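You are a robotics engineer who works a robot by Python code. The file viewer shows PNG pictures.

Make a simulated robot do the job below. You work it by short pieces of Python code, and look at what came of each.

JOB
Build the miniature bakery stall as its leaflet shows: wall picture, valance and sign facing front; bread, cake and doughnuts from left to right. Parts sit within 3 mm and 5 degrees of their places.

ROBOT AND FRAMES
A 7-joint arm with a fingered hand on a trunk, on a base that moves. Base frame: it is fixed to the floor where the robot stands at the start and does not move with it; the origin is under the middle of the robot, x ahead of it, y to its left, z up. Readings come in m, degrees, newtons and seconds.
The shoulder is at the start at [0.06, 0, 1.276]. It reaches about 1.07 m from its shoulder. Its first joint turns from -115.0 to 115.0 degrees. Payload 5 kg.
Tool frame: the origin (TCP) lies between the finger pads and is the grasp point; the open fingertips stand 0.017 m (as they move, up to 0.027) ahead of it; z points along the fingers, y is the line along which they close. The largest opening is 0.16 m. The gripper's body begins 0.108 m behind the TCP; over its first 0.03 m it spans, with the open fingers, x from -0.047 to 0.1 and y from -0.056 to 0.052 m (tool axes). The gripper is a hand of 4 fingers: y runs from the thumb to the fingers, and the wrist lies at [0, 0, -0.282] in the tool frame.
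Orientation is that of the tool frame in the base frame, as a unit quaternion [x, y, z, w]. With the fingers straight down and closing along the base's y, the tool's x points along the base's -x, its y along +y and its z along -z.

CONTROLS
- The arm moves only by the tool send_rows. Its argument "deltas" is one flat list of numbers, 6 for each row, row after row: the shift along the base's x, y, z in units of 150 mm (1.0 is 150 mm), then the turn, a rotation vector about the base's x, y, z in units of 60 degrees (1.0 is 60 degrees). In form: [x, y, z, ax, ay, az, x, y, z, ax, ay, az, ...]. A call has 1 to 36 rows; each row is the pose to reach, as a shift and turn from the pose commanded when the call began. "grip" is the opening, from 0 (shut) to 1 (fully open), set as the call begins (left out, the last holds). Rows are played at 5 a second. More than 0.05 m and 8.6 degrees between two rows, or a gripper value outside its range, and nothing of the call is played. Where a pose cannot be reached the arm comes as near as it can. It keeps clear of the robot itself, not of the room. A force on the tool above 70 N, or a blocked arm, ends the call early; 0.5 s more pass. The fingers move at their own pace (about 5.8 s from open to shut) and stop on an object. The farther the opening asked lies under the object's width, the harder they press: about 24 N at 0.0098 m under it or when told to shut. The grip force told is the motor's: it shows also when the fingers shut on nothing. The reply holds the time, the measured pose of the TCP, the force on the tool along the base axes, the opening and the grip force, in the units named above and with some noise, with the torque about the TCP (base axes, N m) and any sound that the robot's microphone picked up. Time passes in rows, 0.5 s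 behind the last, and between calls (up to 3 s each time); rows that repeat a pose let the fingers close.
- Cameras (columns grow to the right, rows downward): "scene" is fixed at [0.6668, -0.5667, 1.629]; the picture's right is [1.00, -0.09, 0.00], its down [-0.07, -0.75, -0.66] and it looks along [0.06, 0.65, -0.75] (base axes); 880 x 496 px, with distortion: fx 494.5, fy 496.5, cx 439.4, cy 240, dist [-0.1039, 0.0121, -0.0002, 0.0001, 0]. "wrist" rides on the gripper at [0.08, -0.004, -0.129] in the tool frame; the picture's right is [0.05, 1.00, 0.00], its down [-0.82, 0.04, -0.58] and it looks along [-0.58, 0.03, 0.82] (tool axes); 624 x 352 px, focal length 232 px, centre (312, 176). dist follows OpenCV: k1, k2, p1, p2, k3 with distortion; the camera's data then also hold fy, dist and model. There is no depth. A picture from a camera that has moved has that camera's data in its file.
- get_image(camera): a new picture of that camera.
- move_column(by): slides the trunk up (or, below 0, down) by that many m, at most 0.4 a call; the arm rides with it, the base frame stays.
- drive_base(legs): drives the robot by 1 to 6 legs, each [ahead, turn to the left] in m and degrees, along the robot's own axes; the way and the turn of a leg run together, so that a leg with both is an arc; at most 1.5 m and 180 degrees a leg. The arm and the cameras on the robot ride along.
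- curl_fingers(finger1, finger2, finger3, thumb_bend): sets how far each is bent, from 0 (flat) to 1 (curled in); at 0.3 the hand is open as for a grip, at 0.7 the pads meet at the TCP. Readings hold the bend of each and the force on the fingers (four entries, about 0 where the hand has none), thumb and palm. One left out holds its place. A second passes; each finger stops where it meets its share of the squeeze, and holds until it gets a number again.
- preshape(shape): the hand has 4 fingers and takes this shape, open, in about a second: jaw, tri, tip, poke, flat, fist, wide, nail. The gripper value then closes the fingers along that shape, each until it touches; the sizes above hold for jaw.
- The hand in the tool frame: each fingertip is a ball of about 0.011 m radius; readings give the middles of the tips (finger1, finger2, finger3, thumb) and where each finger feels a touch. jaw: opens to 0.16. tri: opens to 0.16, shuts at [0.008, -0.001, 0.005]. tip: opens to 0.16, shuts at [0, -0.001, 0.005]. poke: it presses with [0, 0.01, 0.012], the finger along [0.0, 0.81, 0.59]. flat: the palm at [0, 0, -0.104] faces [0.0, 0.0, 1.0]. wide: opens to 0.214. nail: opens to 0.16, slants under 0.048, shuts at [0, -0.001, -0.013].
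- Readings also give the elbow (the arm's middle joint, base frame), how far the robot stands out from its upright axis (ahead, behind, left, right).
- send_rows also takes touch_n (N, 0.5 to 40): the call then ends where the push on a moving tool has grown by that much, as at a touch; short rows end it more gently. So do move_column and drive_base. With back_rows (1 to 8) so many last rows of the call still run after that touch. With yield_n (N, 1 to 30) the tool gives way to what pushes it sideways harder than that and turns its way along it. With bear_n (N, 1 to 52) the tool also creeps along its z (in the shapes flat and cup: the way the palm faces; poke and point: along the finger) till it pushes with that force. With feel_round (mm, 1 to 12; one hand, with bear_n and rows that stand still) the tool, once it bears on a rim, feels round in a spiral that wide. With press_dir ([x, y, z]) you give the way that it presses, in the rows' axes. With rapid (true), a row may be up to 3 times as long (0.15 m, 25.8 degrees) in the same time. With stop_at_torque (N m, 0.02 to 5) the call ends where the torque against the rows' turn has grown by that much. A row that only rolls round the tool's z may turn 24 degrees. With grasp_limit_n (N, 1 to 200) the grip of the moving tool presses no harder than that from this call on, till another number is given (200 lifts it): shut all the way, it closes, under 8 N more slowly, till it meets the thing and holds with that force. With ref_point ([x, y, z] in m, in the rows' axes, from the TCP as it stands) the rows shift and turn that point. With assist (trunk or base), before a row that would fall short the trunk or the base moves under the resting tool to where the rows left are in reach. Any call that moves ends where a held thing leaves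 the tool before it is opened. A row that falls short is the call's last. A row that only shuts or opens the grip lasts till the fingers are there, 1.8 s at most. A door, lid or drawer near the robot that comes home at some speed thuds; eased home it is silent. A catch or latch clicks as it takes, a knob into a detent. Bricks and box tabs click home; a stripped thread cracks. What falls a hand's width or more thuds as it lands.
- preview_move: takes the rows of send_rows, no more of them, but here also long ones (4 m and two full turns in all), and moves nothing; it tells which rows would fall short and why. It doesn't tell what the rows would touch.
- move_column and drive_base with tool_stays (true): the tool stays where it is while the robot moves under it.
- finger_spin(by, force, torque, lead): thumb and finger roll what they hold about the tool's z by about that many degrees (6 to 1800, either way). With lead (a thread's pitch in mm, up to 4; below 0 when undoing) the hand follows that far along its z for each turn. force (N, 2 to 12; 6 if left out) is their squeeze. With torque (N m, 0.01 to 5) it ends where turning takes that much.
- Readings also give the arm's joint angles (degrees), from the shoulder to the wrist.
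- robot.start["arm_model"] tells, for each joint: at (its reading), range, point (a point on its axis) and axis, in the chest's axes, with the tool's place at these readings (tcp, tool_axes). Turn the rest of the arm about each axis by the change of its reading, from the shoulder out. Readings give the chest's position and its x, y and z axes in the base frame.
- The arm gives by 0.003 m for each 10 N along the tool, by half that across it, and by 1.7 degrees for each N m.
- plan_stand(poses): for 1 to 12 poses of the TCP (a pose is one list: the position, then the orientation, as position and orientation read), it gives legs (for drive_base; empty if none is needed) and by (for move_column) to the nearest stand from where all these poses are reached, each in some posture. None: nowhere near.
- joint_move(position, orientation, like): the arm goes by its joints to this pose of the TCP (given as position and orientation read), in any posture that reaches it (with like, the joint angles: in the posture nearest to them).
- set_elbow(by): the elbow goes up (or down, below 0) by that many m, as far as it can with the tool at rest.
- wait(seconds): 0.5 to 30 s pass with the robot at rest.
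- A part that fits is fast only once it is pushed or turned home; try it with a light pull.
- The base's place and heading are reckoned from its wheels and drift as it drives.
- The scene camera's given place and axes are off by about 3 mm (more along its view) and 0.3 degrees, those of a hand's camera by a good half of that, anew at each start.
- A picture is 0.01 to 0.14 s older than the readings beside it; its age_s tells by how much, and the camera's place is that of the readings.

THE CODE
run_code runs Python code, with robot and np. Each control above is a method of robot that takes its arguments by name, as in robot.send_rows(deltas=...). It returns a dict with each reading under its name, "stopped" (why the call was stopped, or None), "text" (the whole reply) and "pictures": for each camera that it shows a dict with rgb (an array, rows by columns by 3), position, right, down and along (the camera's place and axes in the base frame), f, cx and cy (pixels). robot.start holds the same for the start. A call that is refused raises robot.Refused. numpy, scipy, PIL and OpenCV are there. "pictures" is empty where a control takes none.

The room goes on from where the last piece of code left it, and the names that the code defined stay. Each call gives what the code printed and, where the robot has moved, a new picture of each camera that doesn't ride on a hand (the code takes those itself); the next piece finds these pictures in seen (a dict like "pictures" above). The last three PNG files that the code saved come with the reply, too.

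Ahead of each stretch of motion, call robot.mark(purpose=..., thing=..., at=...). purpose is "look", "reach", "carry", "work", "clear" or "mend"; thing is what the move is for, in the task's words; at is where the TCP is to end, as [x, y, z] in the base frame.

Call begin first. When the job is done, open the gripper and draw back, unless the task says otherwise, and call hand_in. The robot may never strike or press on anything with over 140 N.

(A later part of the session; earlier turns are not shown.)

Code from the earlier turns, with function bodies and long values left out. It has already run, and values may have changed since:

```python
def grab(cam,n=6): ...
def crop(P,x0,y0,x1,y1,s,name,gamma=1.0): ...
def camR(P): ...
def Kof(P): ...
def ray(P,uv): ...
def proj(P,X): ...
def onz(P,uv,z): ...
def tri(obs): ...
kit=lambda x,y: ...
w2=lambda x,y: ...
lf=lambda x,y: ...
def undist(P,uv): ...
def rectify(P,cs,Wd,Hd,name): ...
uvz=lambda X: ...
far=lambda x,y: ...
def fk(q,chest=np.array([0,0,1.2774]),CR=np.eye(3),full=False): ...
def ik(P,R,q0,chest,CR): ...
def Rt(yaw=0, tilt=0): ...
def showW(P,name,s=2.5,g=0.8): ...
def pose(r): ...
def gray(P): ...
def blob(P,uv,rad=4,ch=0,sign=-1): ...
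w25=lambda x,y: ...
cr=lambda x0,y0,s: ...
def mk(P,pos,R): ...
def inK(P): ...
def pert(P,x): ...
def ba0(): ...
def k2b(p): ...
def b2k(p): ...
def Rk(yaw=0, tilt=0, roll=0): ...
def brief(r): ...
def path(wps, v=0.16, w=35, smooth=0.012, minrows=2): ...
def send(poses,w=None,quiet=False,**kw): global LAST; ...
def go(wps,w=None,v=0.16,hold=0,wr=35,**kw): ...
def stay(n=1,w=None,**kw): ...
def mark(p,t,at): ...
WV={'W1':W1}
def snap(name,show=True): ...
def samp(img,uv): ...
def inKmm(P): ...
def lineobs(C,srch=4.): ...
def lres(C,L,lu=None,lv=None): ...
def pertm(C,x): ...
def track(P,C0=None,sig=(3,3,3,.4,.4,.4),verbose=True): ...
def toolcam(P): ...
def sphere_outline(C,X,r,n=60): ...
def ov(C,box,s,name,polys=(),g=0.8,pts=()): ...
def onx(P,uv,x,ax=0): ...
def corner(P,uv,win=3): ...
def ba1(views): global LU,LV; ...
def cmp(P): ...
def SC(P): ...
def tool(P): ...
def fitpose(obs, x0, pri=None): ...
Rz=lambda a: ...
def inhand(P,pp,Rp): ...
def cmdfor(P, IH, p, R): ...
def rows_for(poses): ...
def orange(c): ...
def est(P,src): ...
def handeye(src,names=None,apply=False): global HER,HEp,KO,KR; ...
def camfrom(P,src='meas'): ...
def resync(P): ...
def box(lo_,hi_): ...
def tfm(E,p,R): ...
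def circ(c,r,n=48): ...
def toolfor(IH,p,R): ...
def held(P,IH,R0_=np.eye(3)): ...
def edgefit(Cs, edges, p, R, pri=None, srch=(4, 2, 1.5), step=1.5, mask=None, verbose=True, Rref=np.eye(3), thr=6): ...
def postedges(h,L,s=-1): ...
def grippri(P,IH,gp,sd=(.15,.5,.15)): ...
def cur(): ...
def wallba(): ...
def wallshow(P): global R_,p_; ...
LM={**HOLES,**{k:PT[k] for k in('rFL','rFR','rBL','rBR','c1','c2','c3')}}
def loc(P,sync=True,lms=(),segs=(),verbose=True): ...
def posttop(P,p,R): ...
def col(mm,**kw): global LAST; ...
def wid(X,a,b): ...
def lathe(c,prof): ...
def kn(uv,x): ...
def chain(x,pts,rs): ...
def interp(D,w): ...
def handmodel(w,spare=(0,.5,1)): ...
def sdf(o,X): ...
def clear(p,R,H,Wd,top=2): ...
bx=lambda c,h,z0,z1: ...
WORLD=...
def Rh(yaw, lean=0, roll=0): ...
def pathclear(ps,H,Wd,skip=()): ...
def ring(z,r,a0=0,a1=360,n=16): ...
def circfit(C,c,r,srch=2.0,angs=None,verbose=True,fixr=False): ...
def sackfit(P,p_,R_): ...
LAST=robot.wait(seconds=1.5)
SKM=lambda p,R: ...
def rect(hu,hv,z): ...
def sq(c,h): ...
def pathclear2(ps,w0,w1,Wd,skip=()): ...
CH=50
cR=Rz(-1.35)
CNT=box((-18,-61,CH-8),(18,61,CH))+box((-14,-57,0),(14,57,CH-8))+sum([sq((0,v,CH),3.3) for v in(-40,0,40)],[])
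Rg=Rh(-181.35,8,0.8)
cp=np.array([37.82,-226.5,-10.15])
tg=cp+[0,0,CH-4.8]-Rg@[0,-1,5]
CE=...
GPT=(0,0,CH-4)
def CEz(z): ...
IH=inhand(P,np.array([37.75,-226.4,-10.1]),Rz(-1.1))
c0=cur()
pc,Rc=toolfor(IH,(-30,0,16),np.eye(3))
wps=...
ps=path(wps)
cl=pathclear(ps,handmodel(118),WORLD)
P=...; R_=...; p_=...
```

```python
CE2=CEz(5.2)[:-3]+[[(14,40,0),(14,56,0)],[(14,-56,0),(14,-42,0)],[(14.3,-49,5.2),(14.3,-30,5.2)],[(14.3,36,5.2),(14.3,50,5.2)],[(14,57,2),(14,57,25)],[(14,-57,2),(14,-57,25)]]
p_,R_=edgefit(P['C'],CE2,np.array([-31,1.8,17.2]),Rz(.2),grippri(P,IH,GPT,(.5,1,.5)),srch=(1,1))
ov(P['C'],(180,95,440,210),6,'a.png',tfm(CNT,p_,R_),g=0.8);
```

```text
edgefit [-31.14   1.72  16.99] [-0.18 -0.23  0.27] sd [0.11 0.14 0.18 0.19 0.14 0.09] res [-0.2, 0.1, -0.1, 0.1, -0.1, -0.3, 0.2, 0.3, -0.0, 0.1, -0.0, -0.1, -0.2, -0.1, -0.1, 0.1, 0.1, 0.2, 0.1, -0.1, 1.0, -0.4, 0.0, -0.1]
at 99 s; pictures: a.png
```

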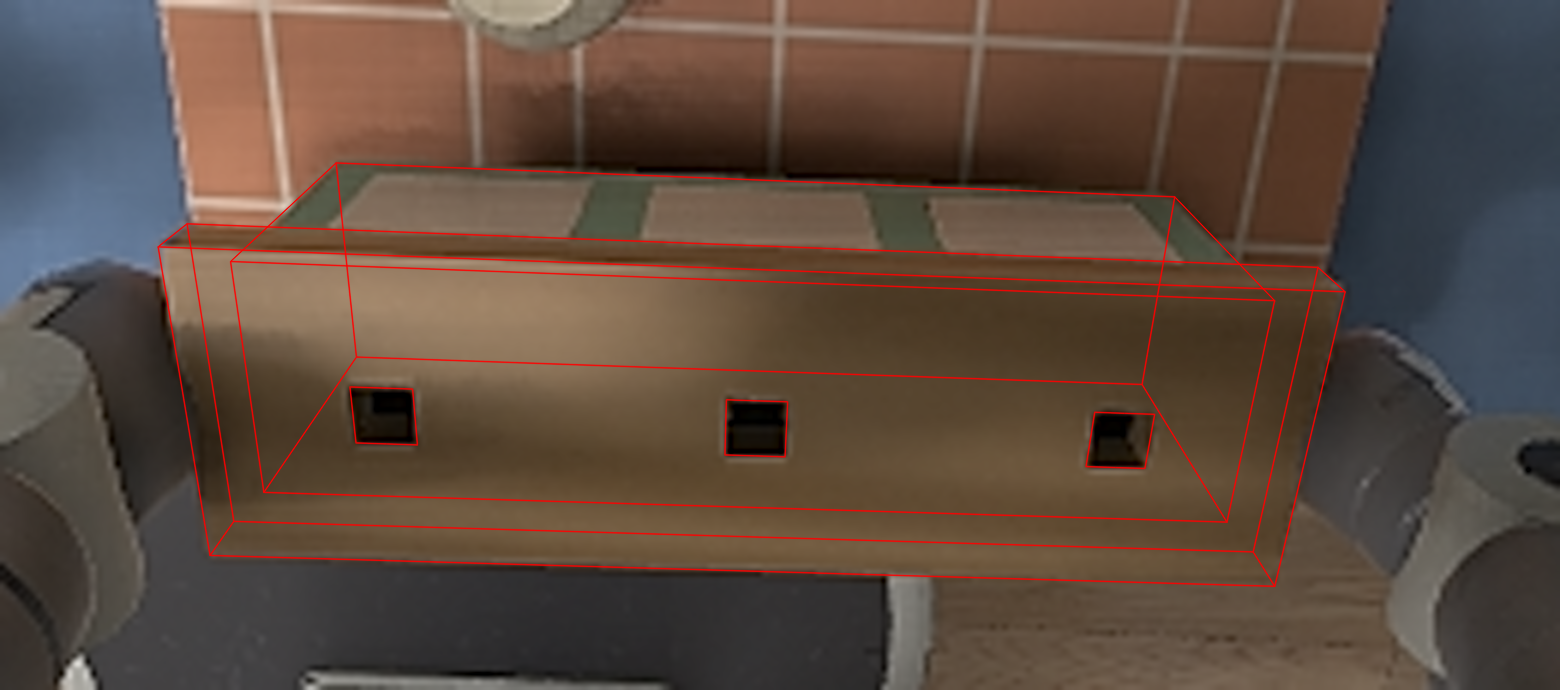

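```python
IH=inhand(P,p_,R_);I3=np.eye(3)
mark('work','counter',toolfor(IH,(-30,0,0),I3)[0])
go([toolfor(IH,(-30.2,0.1,13.5),I3)+(0.012,),toolfor(IH,(-30.2,0.1,-5),I3)+(0.014,)],touch_n=4)
P=snap('W39',False);loc(P);p_,R_=held(P,IH)
p_,R_=edgefit(P['C'],CE2,p_,R_,grippri(P,IH,GPT,(.5,1,1)),srch=(1.5,1))
ov(P['C'],(180,95,440,210),6,'a.png',tfm(CNT,p_,R_),g=0.8);
```

```text
t 100.5 K [-29.6  -3.5  60.4] cmd [-30.8  -2.5  44.6] drot [-0.14 -0.45 -0.23] F [-1.5 -0.2  0.3] Tq [-0.03  0.04  0.04] w 0.1212 ff 12.0 stop stopped in row 6: the force on the tool changed by as much as was asked; the commanded pose now lies on the row's line, as far along as the tool got
   tips [[0.4, 66.5, 6.5], [0.6, -73.3, 4.0]] fF [0.1, 10.8, 0.0, 0.0, 10.7, 0.0] q [-9.4, 38.6, -36.3, 130.1, 63.8, 28.8, -3.6] chz 1.2377 {'touch': [None, [-0.0002, 0.058, 0.0054], None, [0.0002, -0.064, 0.0045]], "joints allow a turn about the tool's z of": [190.0, -290.0], 'stopped in row 6': "the force on the tool changed by as much as was asked; the commanded pose now lies on the row's line, as far along as the tool got"}
W39 cam in tool [  80.4   -3.9 -128.3] in cmd [  79.4   -3.9 -128.9]
nL 247 d [ 0.44  0.31  0.09 -0.06 -0.02  0.05] {}
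vis [-29.2  -3.5  60.9] | cam [-3.4  1.3 -0.4] [0.29 0.27 0.04] | meas [-0.5 -0.  -0.5] [ 0.07 -0.04 -0.01] | cmd [-0.5 -0.  -0.5] [0.21 0.41 0.22] | fk [-0.5 -0.2  0.4] [ 0.04  0.08 -0.1 ]
held at [-28.21  -1.1   11.3 ] [-0.21 -0.41 -0.22]
edgefit [-28.    -0.84  11.87] [-0.27 -0.55 -0.12] sd [0.11 0.16 0.19 0.22 0.14 0.1 ] res [0.2, 0.0, -0.1, -0.2, -0.0, 0.1, 0.3, 0.3, -0.0, -0.0, -0.1, 0.1, -0.2, -0.0, -0.1, -0.1, 0.1, 0.1, 0.1, -0.2, 1.1, -0.3, 0.1, -0.1]
at 101 s; pictures: scene, a.png
```

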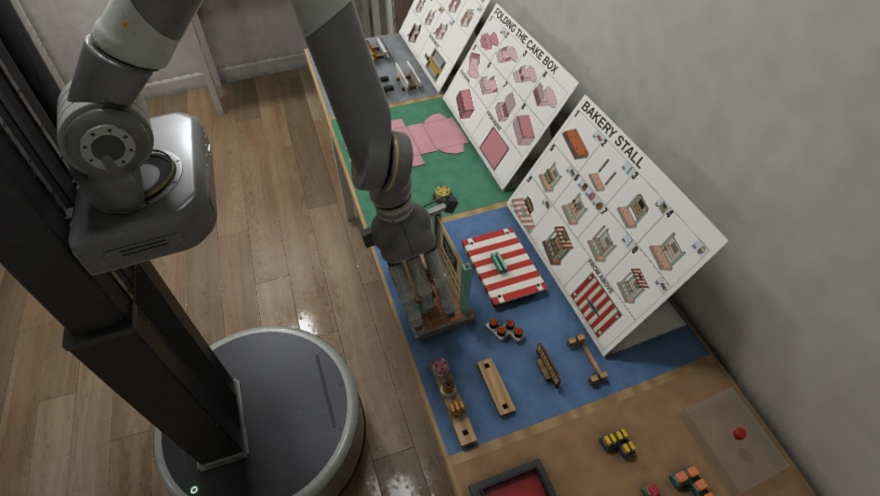

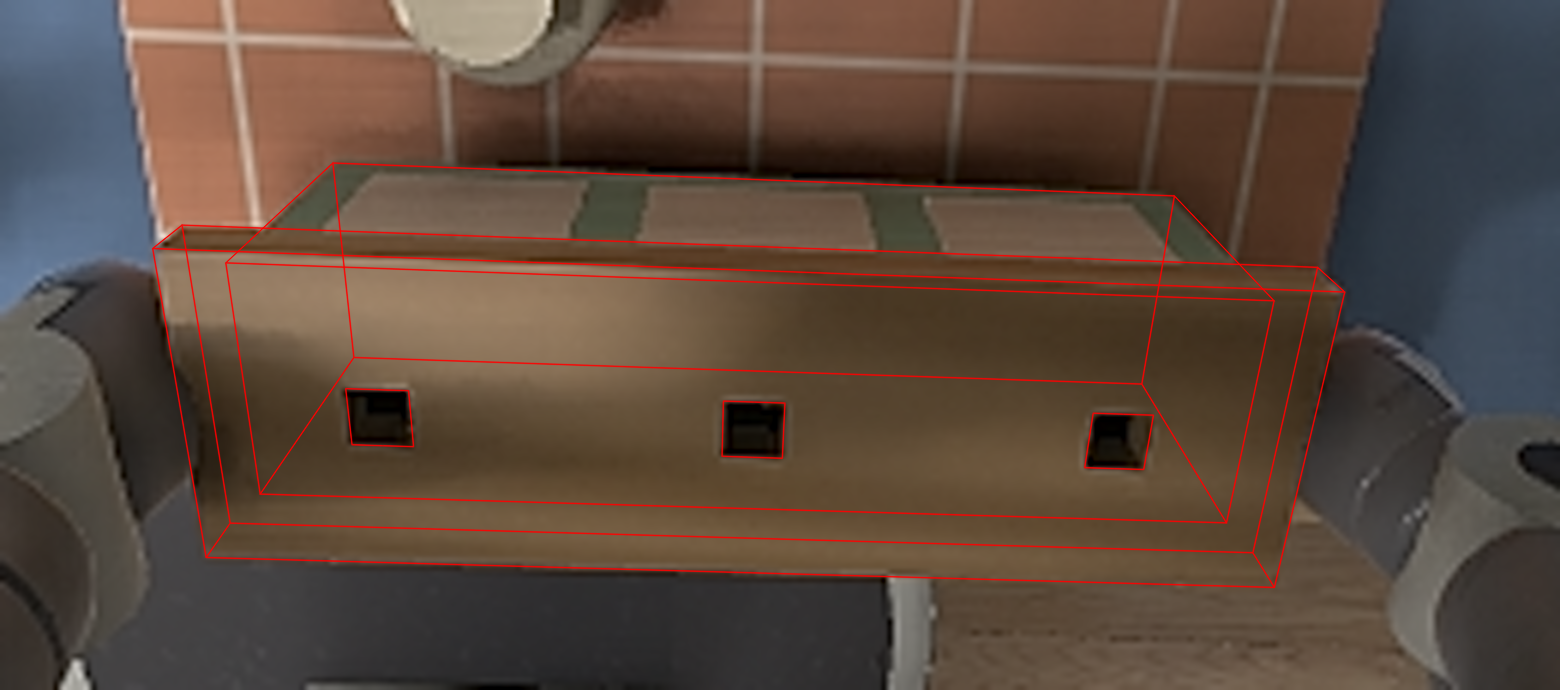

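```python
IH=inhand(P,p_,R_)
go([toolfor(IH,(-29.4,-0.2,12.4),I3)+(0.006,),toolfor(IH,(-29.4,-0.2,-5),I3)+(0.014,)],touch_n=4)
P=snap('W40',False);loc(P);p_,R_=held(P,IH)
p_,R_=edgefit(P['C'],CE2,p_,R_,grippri(P,IH,GPT,(.5,1,1)),srch=(1.5,1))
ov(P['C'],(180,95,440,210),6,'a.png',tfm(CNT,p_,R_),g=0.8);
```

```text
t 102.0 K [-30.2  -3.6  58.7] cmd [-30.1  -3.1  44. ] drot [ 0.52  0.36 -0.21] F [ 1.  -0.3  0.6] Tq [ 0.03  0.   -0.02] w 0.1185 ff 12.1 stop stopped in row 5: the force on the tool changed by as much as was asked; the commanded pose now lies on the row's line, as far along as the tool got
   tips [[0.3, 64.1, 6.5], [-0.2, -71.9, 4.8]] fF [0.1, 12.1, 0.0, 0.0, 11.8, 0.0] q [-9.4, 39.2, -36.7, 129.5, 61.8, 30.4, -2.5] chz 1.2377 {'touch': [None, [-0.0006, 0.0575, 0.0018], None, [-0.0003, -0.063, 0.0041]], "joints allow a turn about the tool's z of": [190.0, -290.0], 'stopped in row 5': "the force on the tool changed by as much as was asked; the commanded pose now lies on the row's line, as far along as the tool got"}
W40 cam in tool [  80.    -5.7 -129.1] in cmd [  80.9   -4.2 -128.7]
nL 286 d [ 0.55  0.35  0.39 -0.07 -0.04  0.12] {}
vis [-30.   -3.3  59.4] | cam [-3.2  2.8 -0. ] [ 0.3   0.19 -0.08] | meas [-0.2 -0.3 -0.8] [ 0.05  0.04 -0.11] | cmd [-0.2 -0.3 -0.8] [-0.46 -0.32  0.11] | fk [-1.1  0.2  0.1] [ 0.09  0.04 -0.13]
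held at [-29.57  -0.05  10.45] [ 0.46  0.32 -0.11]
edgefit [-29.14  -0.15  12.31] [ 0.83 -0.41  0.07] sd [0.14 0.19 0.29 0.23 0.22 0.12] res [-0.2, 0.1, -0.2, -0.1, 0.1, 0.1, 0.5, -0.1, -0.3, 0.8, -0.5, 1.0, 1.0, 0.0, -0.1, -0.1, 1.2, -0.1, -0.9, 0.4, -0.0]
at 102 s; pictures: scene, a.png
```

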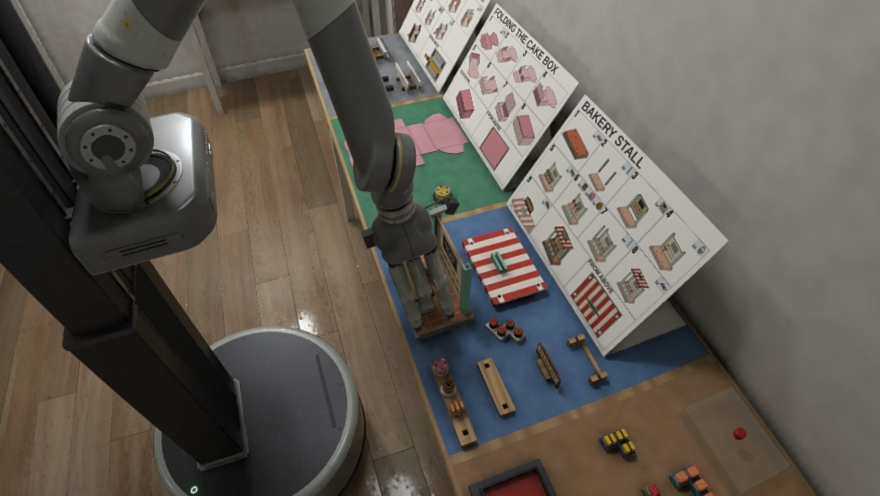

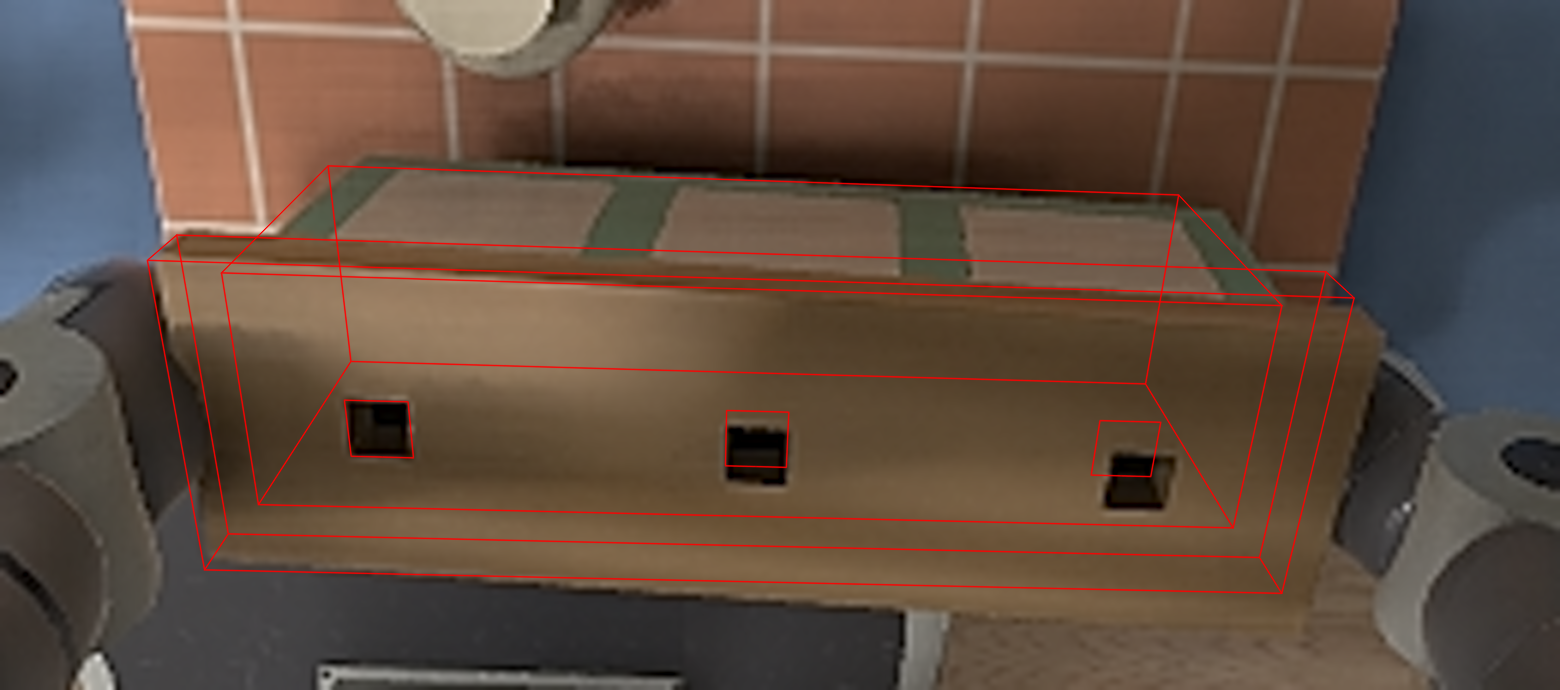

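```python
c=cr(180,95,6)
p_,R_=fitpose([(P['C'],m,c(*uv)) for m,uv in [((0,40,CH),(379,428)),((0,0,CH),(756,455)),((0,-40,CH),(1138,482)),((14,57,0),(362,155)),((14,-57,0),(1221,210)),((18,-61,CH),(1388,336)),((-18,-61,CH),(1302,637)),((-18,61,CH),(208,560))]],(p_,R_))
CE3=CE2+rect(18,61,CH)[2:4]
p_,R_=edgefit(P['C'],CE3,p_,R_,srch=(1.5,1))
print('pegs',p_+R_@[0,40,-12],p_+R_@[0,-40,-12])
IH=inhand(P,p_,R_);tp=np.array(LAST['fingertips'])*1000;print('tips in counter',[(IH[1].T@(t-IH[0])).round(1) for t in tp[[1,3]]])
ov(P['C'],(180,95,440,210),6,'a.png',tfm(CNT,p_,R_),g=0.8)
ov(SC(P),(385,255,460,340),14,'s.png',tfm(CNT,p_,R_),g=0.7);
```

```text
fit pos [-28.29  -4.09  16.01] rot [-4.38 -1.16 -0.56] rms px 0.25 sd [0.15 0.09 0.16 0.16 0.19 0.1 ]
edgefit [-28.3   -4.57  16.21] [-4.31 -1.55 -0.16] sd [0.1  0.13 0.18 0.19 0.12 0.09] res [-0.2, 0.0, -0.3, 0.0, -0.1, 0.1, 0.2, 0.1, -0.2, 0.1, -0.0, 0.1, -0.0, 0.0, 0.2, -0.1, 0.3, -0.0, 0.0, -0.3, -0.2, -0.3, 0.2, 0.0]
pegs [-27.8217  34.4181   1.2511] [-28.125  -45.3557   7.2547]
tips in counter [array([  0. , -65.5,  32.1]), array([ 0.2, 70.1, 43.7])]
at 102 s; pictures: a.png, s.png
```

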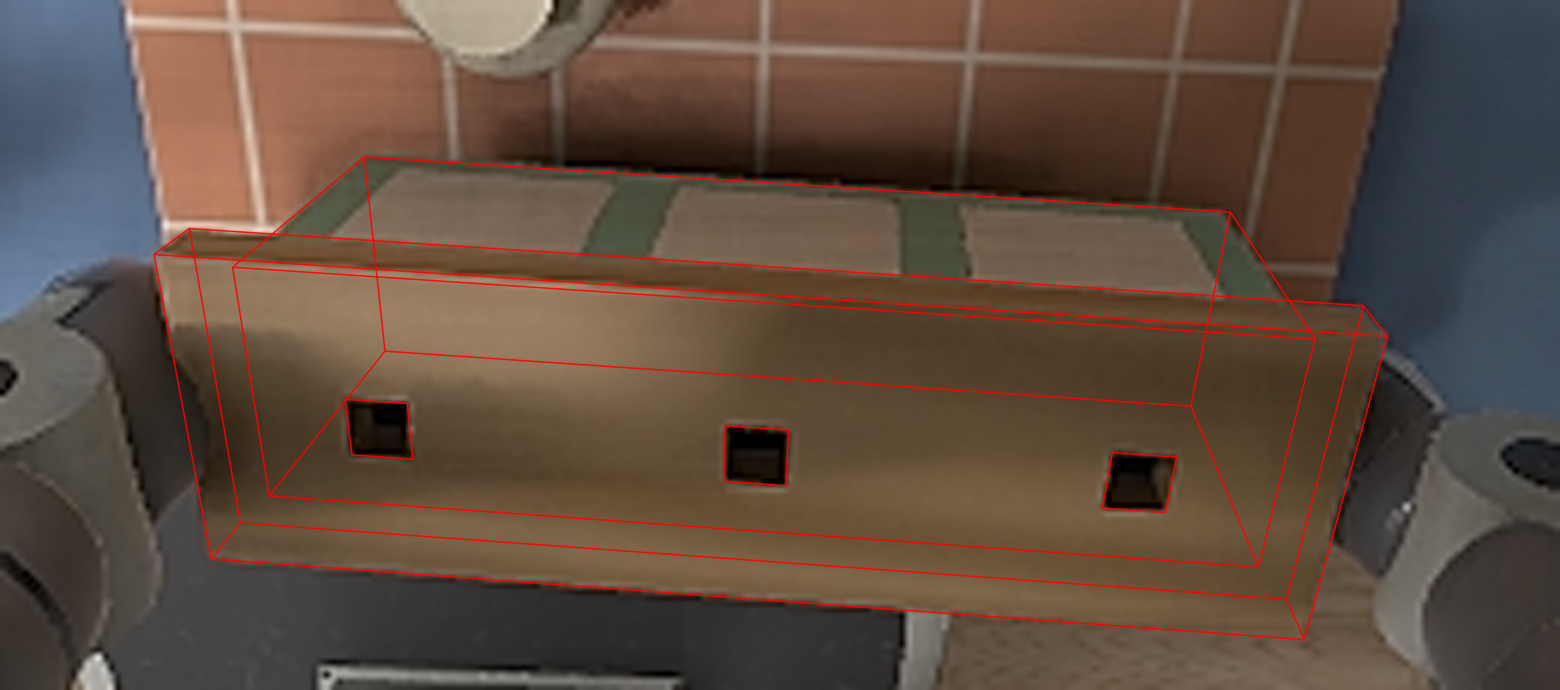

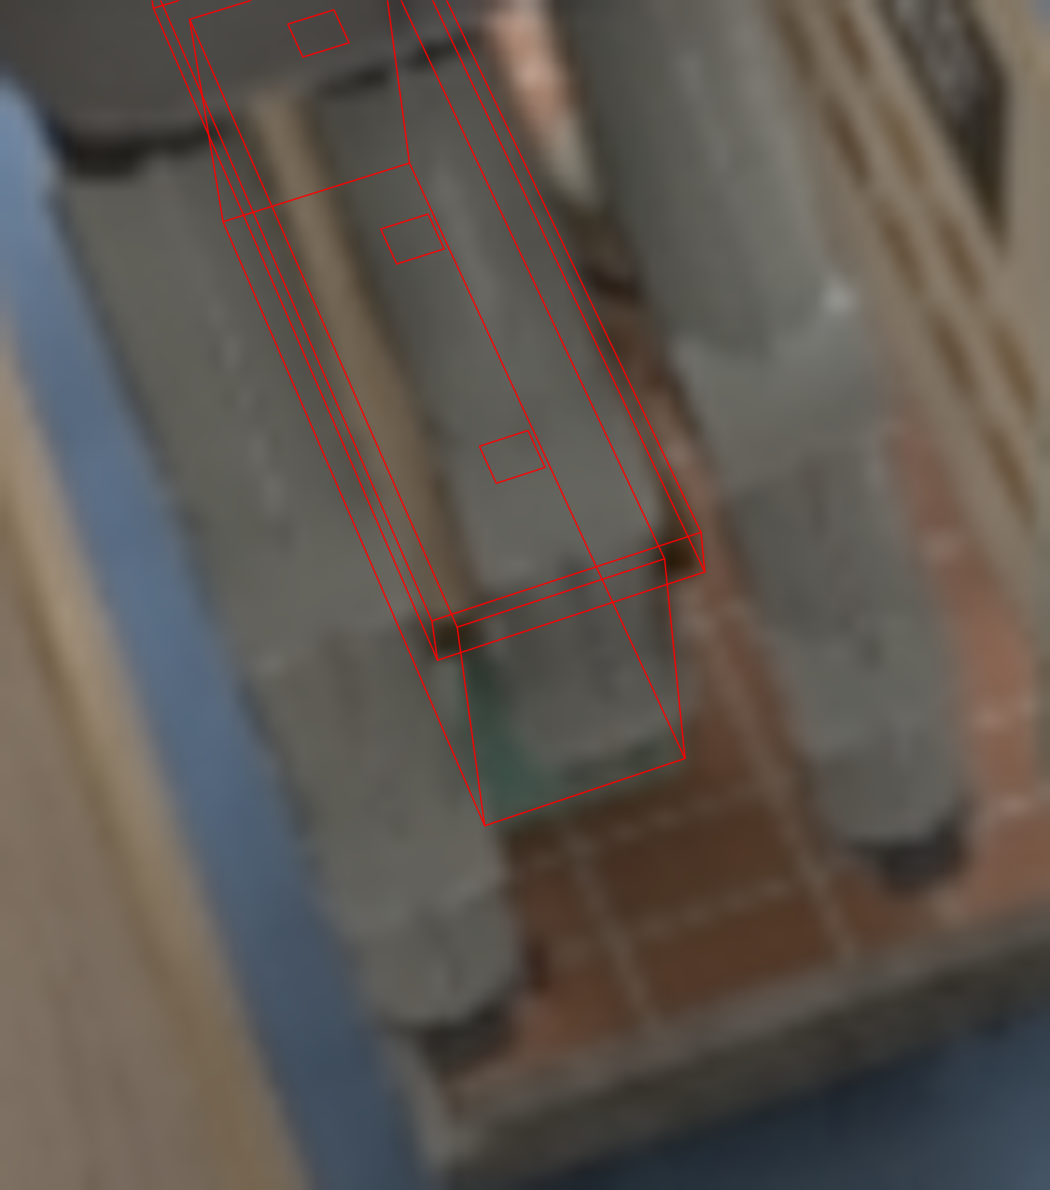

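```python
mark('mend','counter',toolfor(IH,(-30,0,14.5),I3)[0])
go([toolfor(IH,(-30,0,15),I3)+(0.012,)],wr=10)
GPT=(0,0,38)
P=snap('W41',False);loc(P);p_,R_=held(P,IH)
p_,R_=edgefit(P['C'],CE3,p_,R_,grippri(P,IH,GPT,(.5,1,1)),srch=(1.5,1));print('pegs',p_+R_@[0,40,-12],p_+R_@[0,-40,-12])
ov(P['C'],(180,95,440,210),6,'a.png',tfm(CNT,p_,R_),g=0.8);
```

```text
t 103.0 K [-29.6  -1.4  58.4] cmd [-30.5  -2.   58.2] drot [-0.48 -0.07  0.09] F [ 0.2 -0.1 -0.9] Tq [-0.02  0.04 -0.01] w 0.1189 ff 12.1 stop None
   tips [[0.3, 64.1, 6.5], [-0.2, -71.9, 4.8]] fF [0.0, 12.4, 0.0, 0.0, 12.0, 0.0] q [-7.4, 40.5, -36.9, 127.1, 56.6, 36.6, -1.9] chz 1.2378 {'touch': [None, [0.0, 0.0583, 0.0009], None, [0.0002, -0.0615, 0.0045]], "joints allow a turn about the tool's z of": [200.0, -280.0]}
W41 cam in tool [  79.3   -4.2 -128.7] in cmd [  80.1   -6.1 -128.7]
nL 286 d [ 0.14 -0.3  -0.43 -0.07  0.01  0.1 ] {}
vis [-30.   -2.1  57.9] | cam [-3.1  2.4  0.8] [ 0.3  0.1 -0. ] | meas [0.4 0.6 0.4] [ 0.02  0.01 -0.05] | cmd [-0.5  0.1  0.3] [ 0.5   0.07 -0.13] | fk [-0.6  0.5  0.4] [ 0.12 -0.02 -0.15]
held at [-29.43  -0.45  14.67] [-0.5  -0.07  0.13]
edgefit [-29.56  -0.94  14.48] [-0.28 -0.08  0.03] sd [0.11 0.14 0.17 0.19 0.12 0.09] res [-0.0, 0.0, -0.1, -0.1, -0.2, 0.1, 0.1, 0.2, -0.3, 0.0, -0.1, 0.2, 0.1, -0.1, 0.1, 0.2, 0.2, -0.2, 0.2, -0.2, 1.2, -0.3, 0.1, -0.1]
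pegs [-29.5621  39.0036   2.284 ] [-29.5169 -40.9954   2.6797]
at 103 s; pictures: scene, a.png
```

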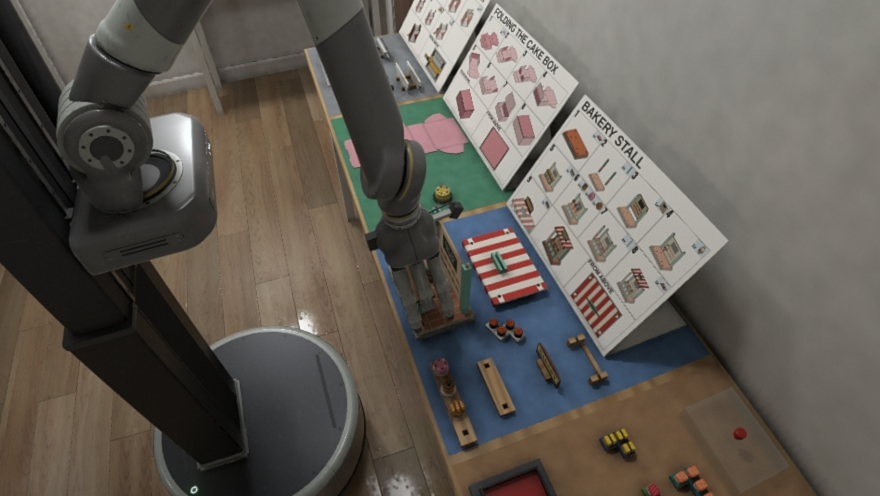

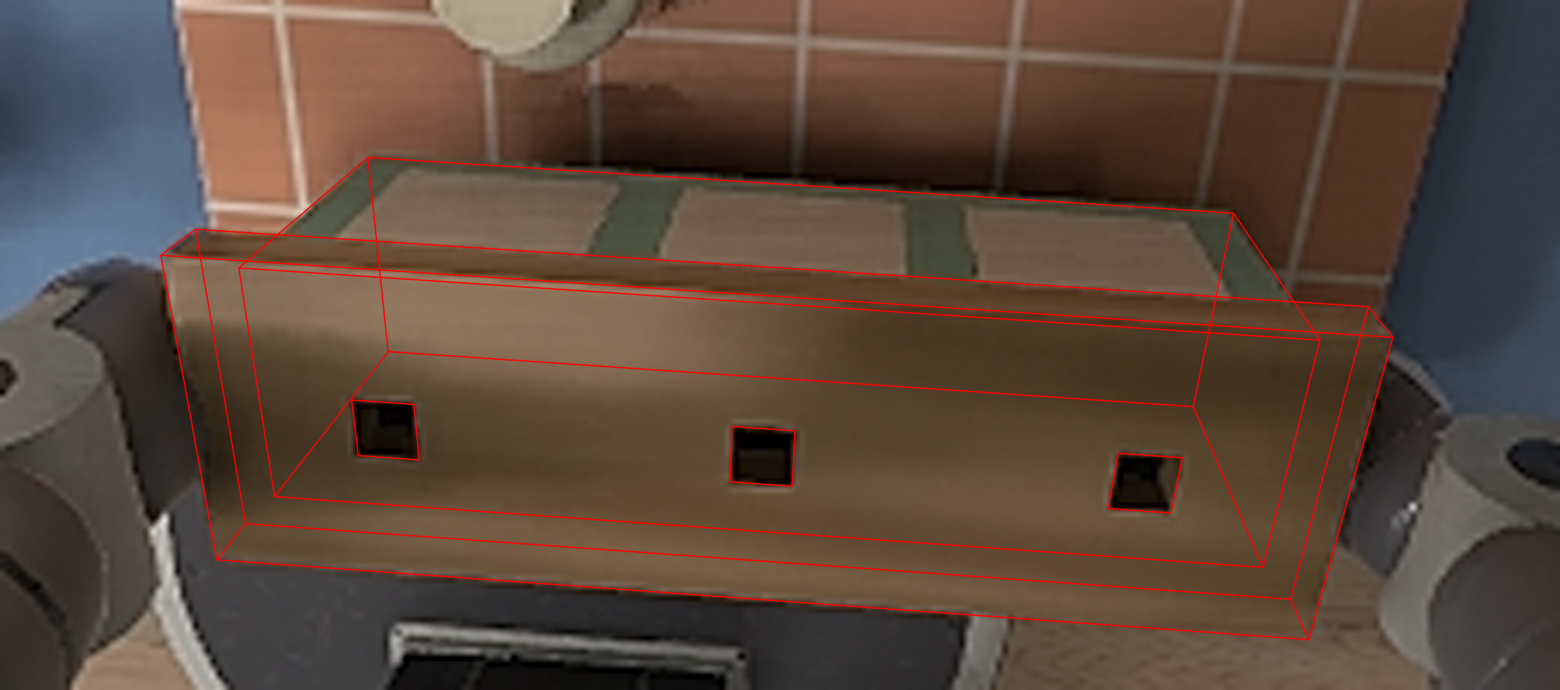

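```python
IH=inhand(P,p_,R_)
mark('work','counter',toolfor(IH,(-30,0,0),I3)[0])
col(-16.5,touch_n=4)
P=snap('W42',False);loc(P);p_,R_=held(P,IH)
p_,R_=edgefit(P['C'],CE3,p_,R_,grippri(P,IH,GPT,(.5,1,1)),srch=(2,1));print('pegs',p_+R_@[0,40,-12],p_+R_@[0,-40,-12])
ov(P['C'],(180,95,440,210),6,'a.png',tfm(CNT,p_,R_),g=0.8);
```

```text
t 104.6 K [-29.2  -0.7  46.3] cmd [-30.   -2.   45.4] drot [0.01 0.   0.07] F [-0.3 -0.4  0.6] Tq [-0.01  0.01 -0.02] w 0.1188 ff 12.3 stop the force on the tool changed by as much as was asked; the commanded pose is now the measured one
   tips [[0.3, 64.1, 6.5], [-0.2, -71.9, 4.8]] fF [0.0, 11.9, 0.0, 0.0, 11.6, 0.1] q [-7.4, 40.7, -36.8, 127.1, 56.8, 36.4, -2.1] chz 1.2253 {'touch': [None, [-0.0002, 0.0574, 0.0019], None, [0.0001, -0.0622, 0.0035]]}
W42 cam in tool [  77.9   -3.7 -129.1] in cmd [  78.7   -5.1 -129.8]
nL 241 d [-0.06 -0.11 -0.13 -0.06 -0.03  0.05] {}
vis [-30.   -1.9  45.1] | cam [-4.3  2.6  1.8] [ 0.42  0.16 -0.05] | meas [0.8 1.2 1.1] [ 0.08  0.   -0.03] | cmd [ 0.  -0.1  0.3] [ 0.06 -0.   -0.1 ] | fk [-0.9 -0.6 -0.7] [ 0.05  0.06 -0.06]
held at [-29.61  -0.85   1.72] [-0.35 -0.07  0.13]
edgefit [-29.53  -0.34   1.95] [ 0.19 -0.19 -0.13] sd [0.11 0.13 0.16 0.19 0.13 0.1 ] res [0.0, -0.0, 0.2, -0.3, -0.3, -0.1, 0.1, 0.1, 0.3, -0.1, -0.3, 0.1, -0.1, -0.1, -0.1, 0.3, 0.2, -0.0, 0.1, -0.2, -0.3, -0.4, 0.1, 0.1]
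pegs [-29.4001  39.7011  -9.9199] [-29.5852 -40.2982 -10.1816]
at 105 s; pictures: scene, a.png
```

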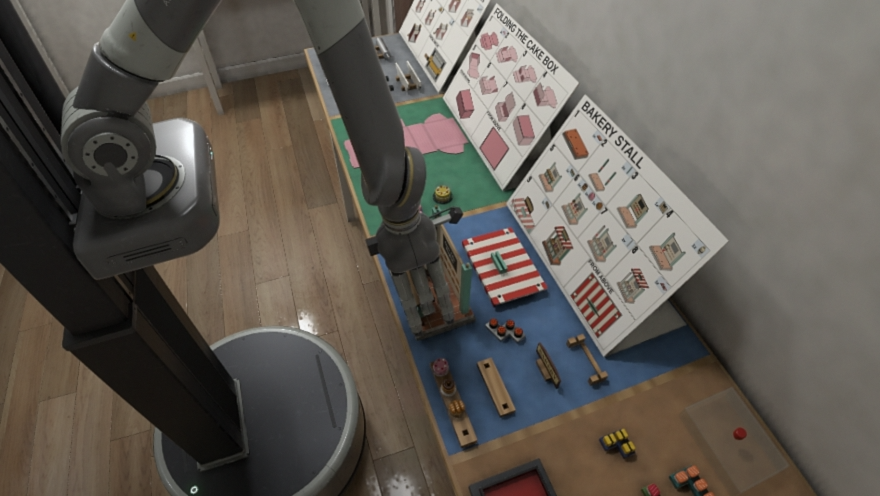

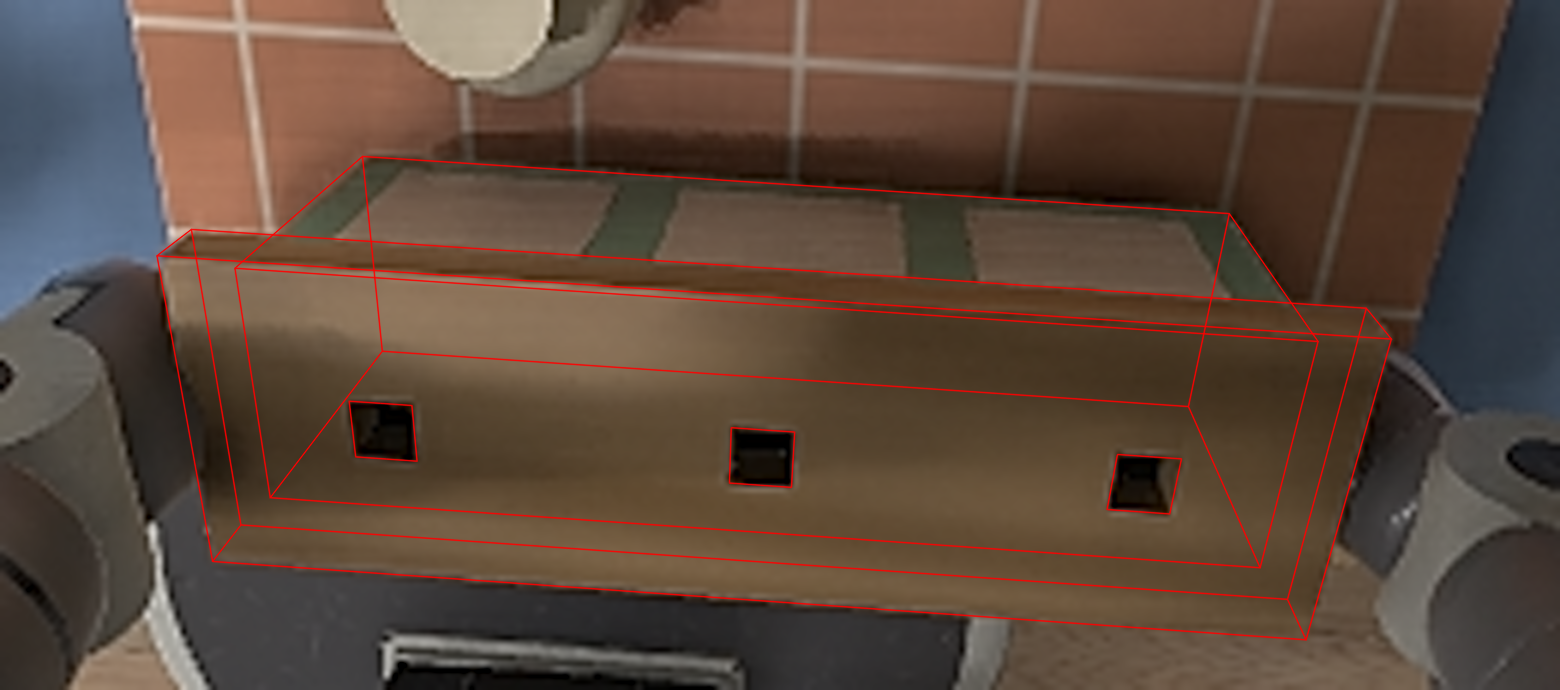

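```python
mark('clear','counter',cur()+[0,0,50])
stay(1,w=140)
P=snap('W43',False);loc(P);W43=P
CP,CR_=edgefit(P['C'],CE3+rect(18,61,CH)[4:],p_,R_,srch=(2,1))
ov(P['C'],(180,95,440,210),6,'a.png',tfm(CNT,CP,CR_),g=0.8)
GD={'cake':np.array([-40.9,-164.7,-12]),'dough':np.array([-41.85,-204.7,-12]),'bread':np.array([-42.8,-244.7,-12])}
PROF={'cake':[(0,15),(2,15),(10,13),(18,13)],'dough':[(0,15),(2,15),(5,11),(12,11),(19,11),(23,3)],'bread':[(0,12),(14,14.5)]}
ov(WV['W35']['C'],(225,178,380,232),10,'b.png',sum([lathe(GD[k],PROF[k]) for k in GD],[])+sq((-43.8,-284.6,-12),3.3),g=0.7)
ov(WV['W35']['C'],(225,178,380,232),10,'c.png',g=0.7);
```

```text
t 106.1 K [-29.   -0.8  46.2] cmd [-30.   -1.9  45.1] drot [ 0.08  0.   -0.14] F [0.1 0.3 0.7] Tq [-0.01 -0.01 -0.  ] w 0.1399 ff 0.0 stop None
   tips [[0.2, 81.3, 6.2], [0.4, -82.6, 3.9]] fF [0.1, 0.1, 0.0, 0.0, 0.0, 0.1] q [-7.4, 40.7, -36.8, 127.0, 56.8, 36.5, -2.1] chz 1.2253 {'mean force': [0.03, -0.06, 0.19], "joints allow a turn about the tool's z of": [200.0, -280.0]}
W43 cam in tool [  77.8   -3.7 -129. ] in cmd [  78.9   -4.5 -129.9]
nL 248 d [-0.6  -0.16 -0.36 -0.07 -0.03  0.05] {}
vis [-30.  -2.  45.] | cam [-4.2  2.6  1.7] [ 0.42  0.19 -0.04] | meas [0.9 1.2 1.1] [ 0.06  0.04 -0.09] | cmd [-0.1  0.1  0.1] [-0.02  0.04  0.05] | fk [ 0.1 -0.4 -0.3] [ 0.09  0.02 -0.02]
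edgefit [-29.79  -0.63   1.9 ] [-0.2  -0.08  0.01] sd [0.1  0.1  0.13 0.16 0.13 0.09] res [-0.0, -0.1, -0.1, 0.3, 0.1, -0.3, 0.0, 0.4, 0.1, 0.3, 0.0, -0.2, -0.2, -0.2, -0.3, -0.1, -0.1, 0.1, -0.1, 0.3, -0.3, -0.6, 0.0, -0.2]
at 106 s; pictures: scene, a.png, b.png, c.png
```

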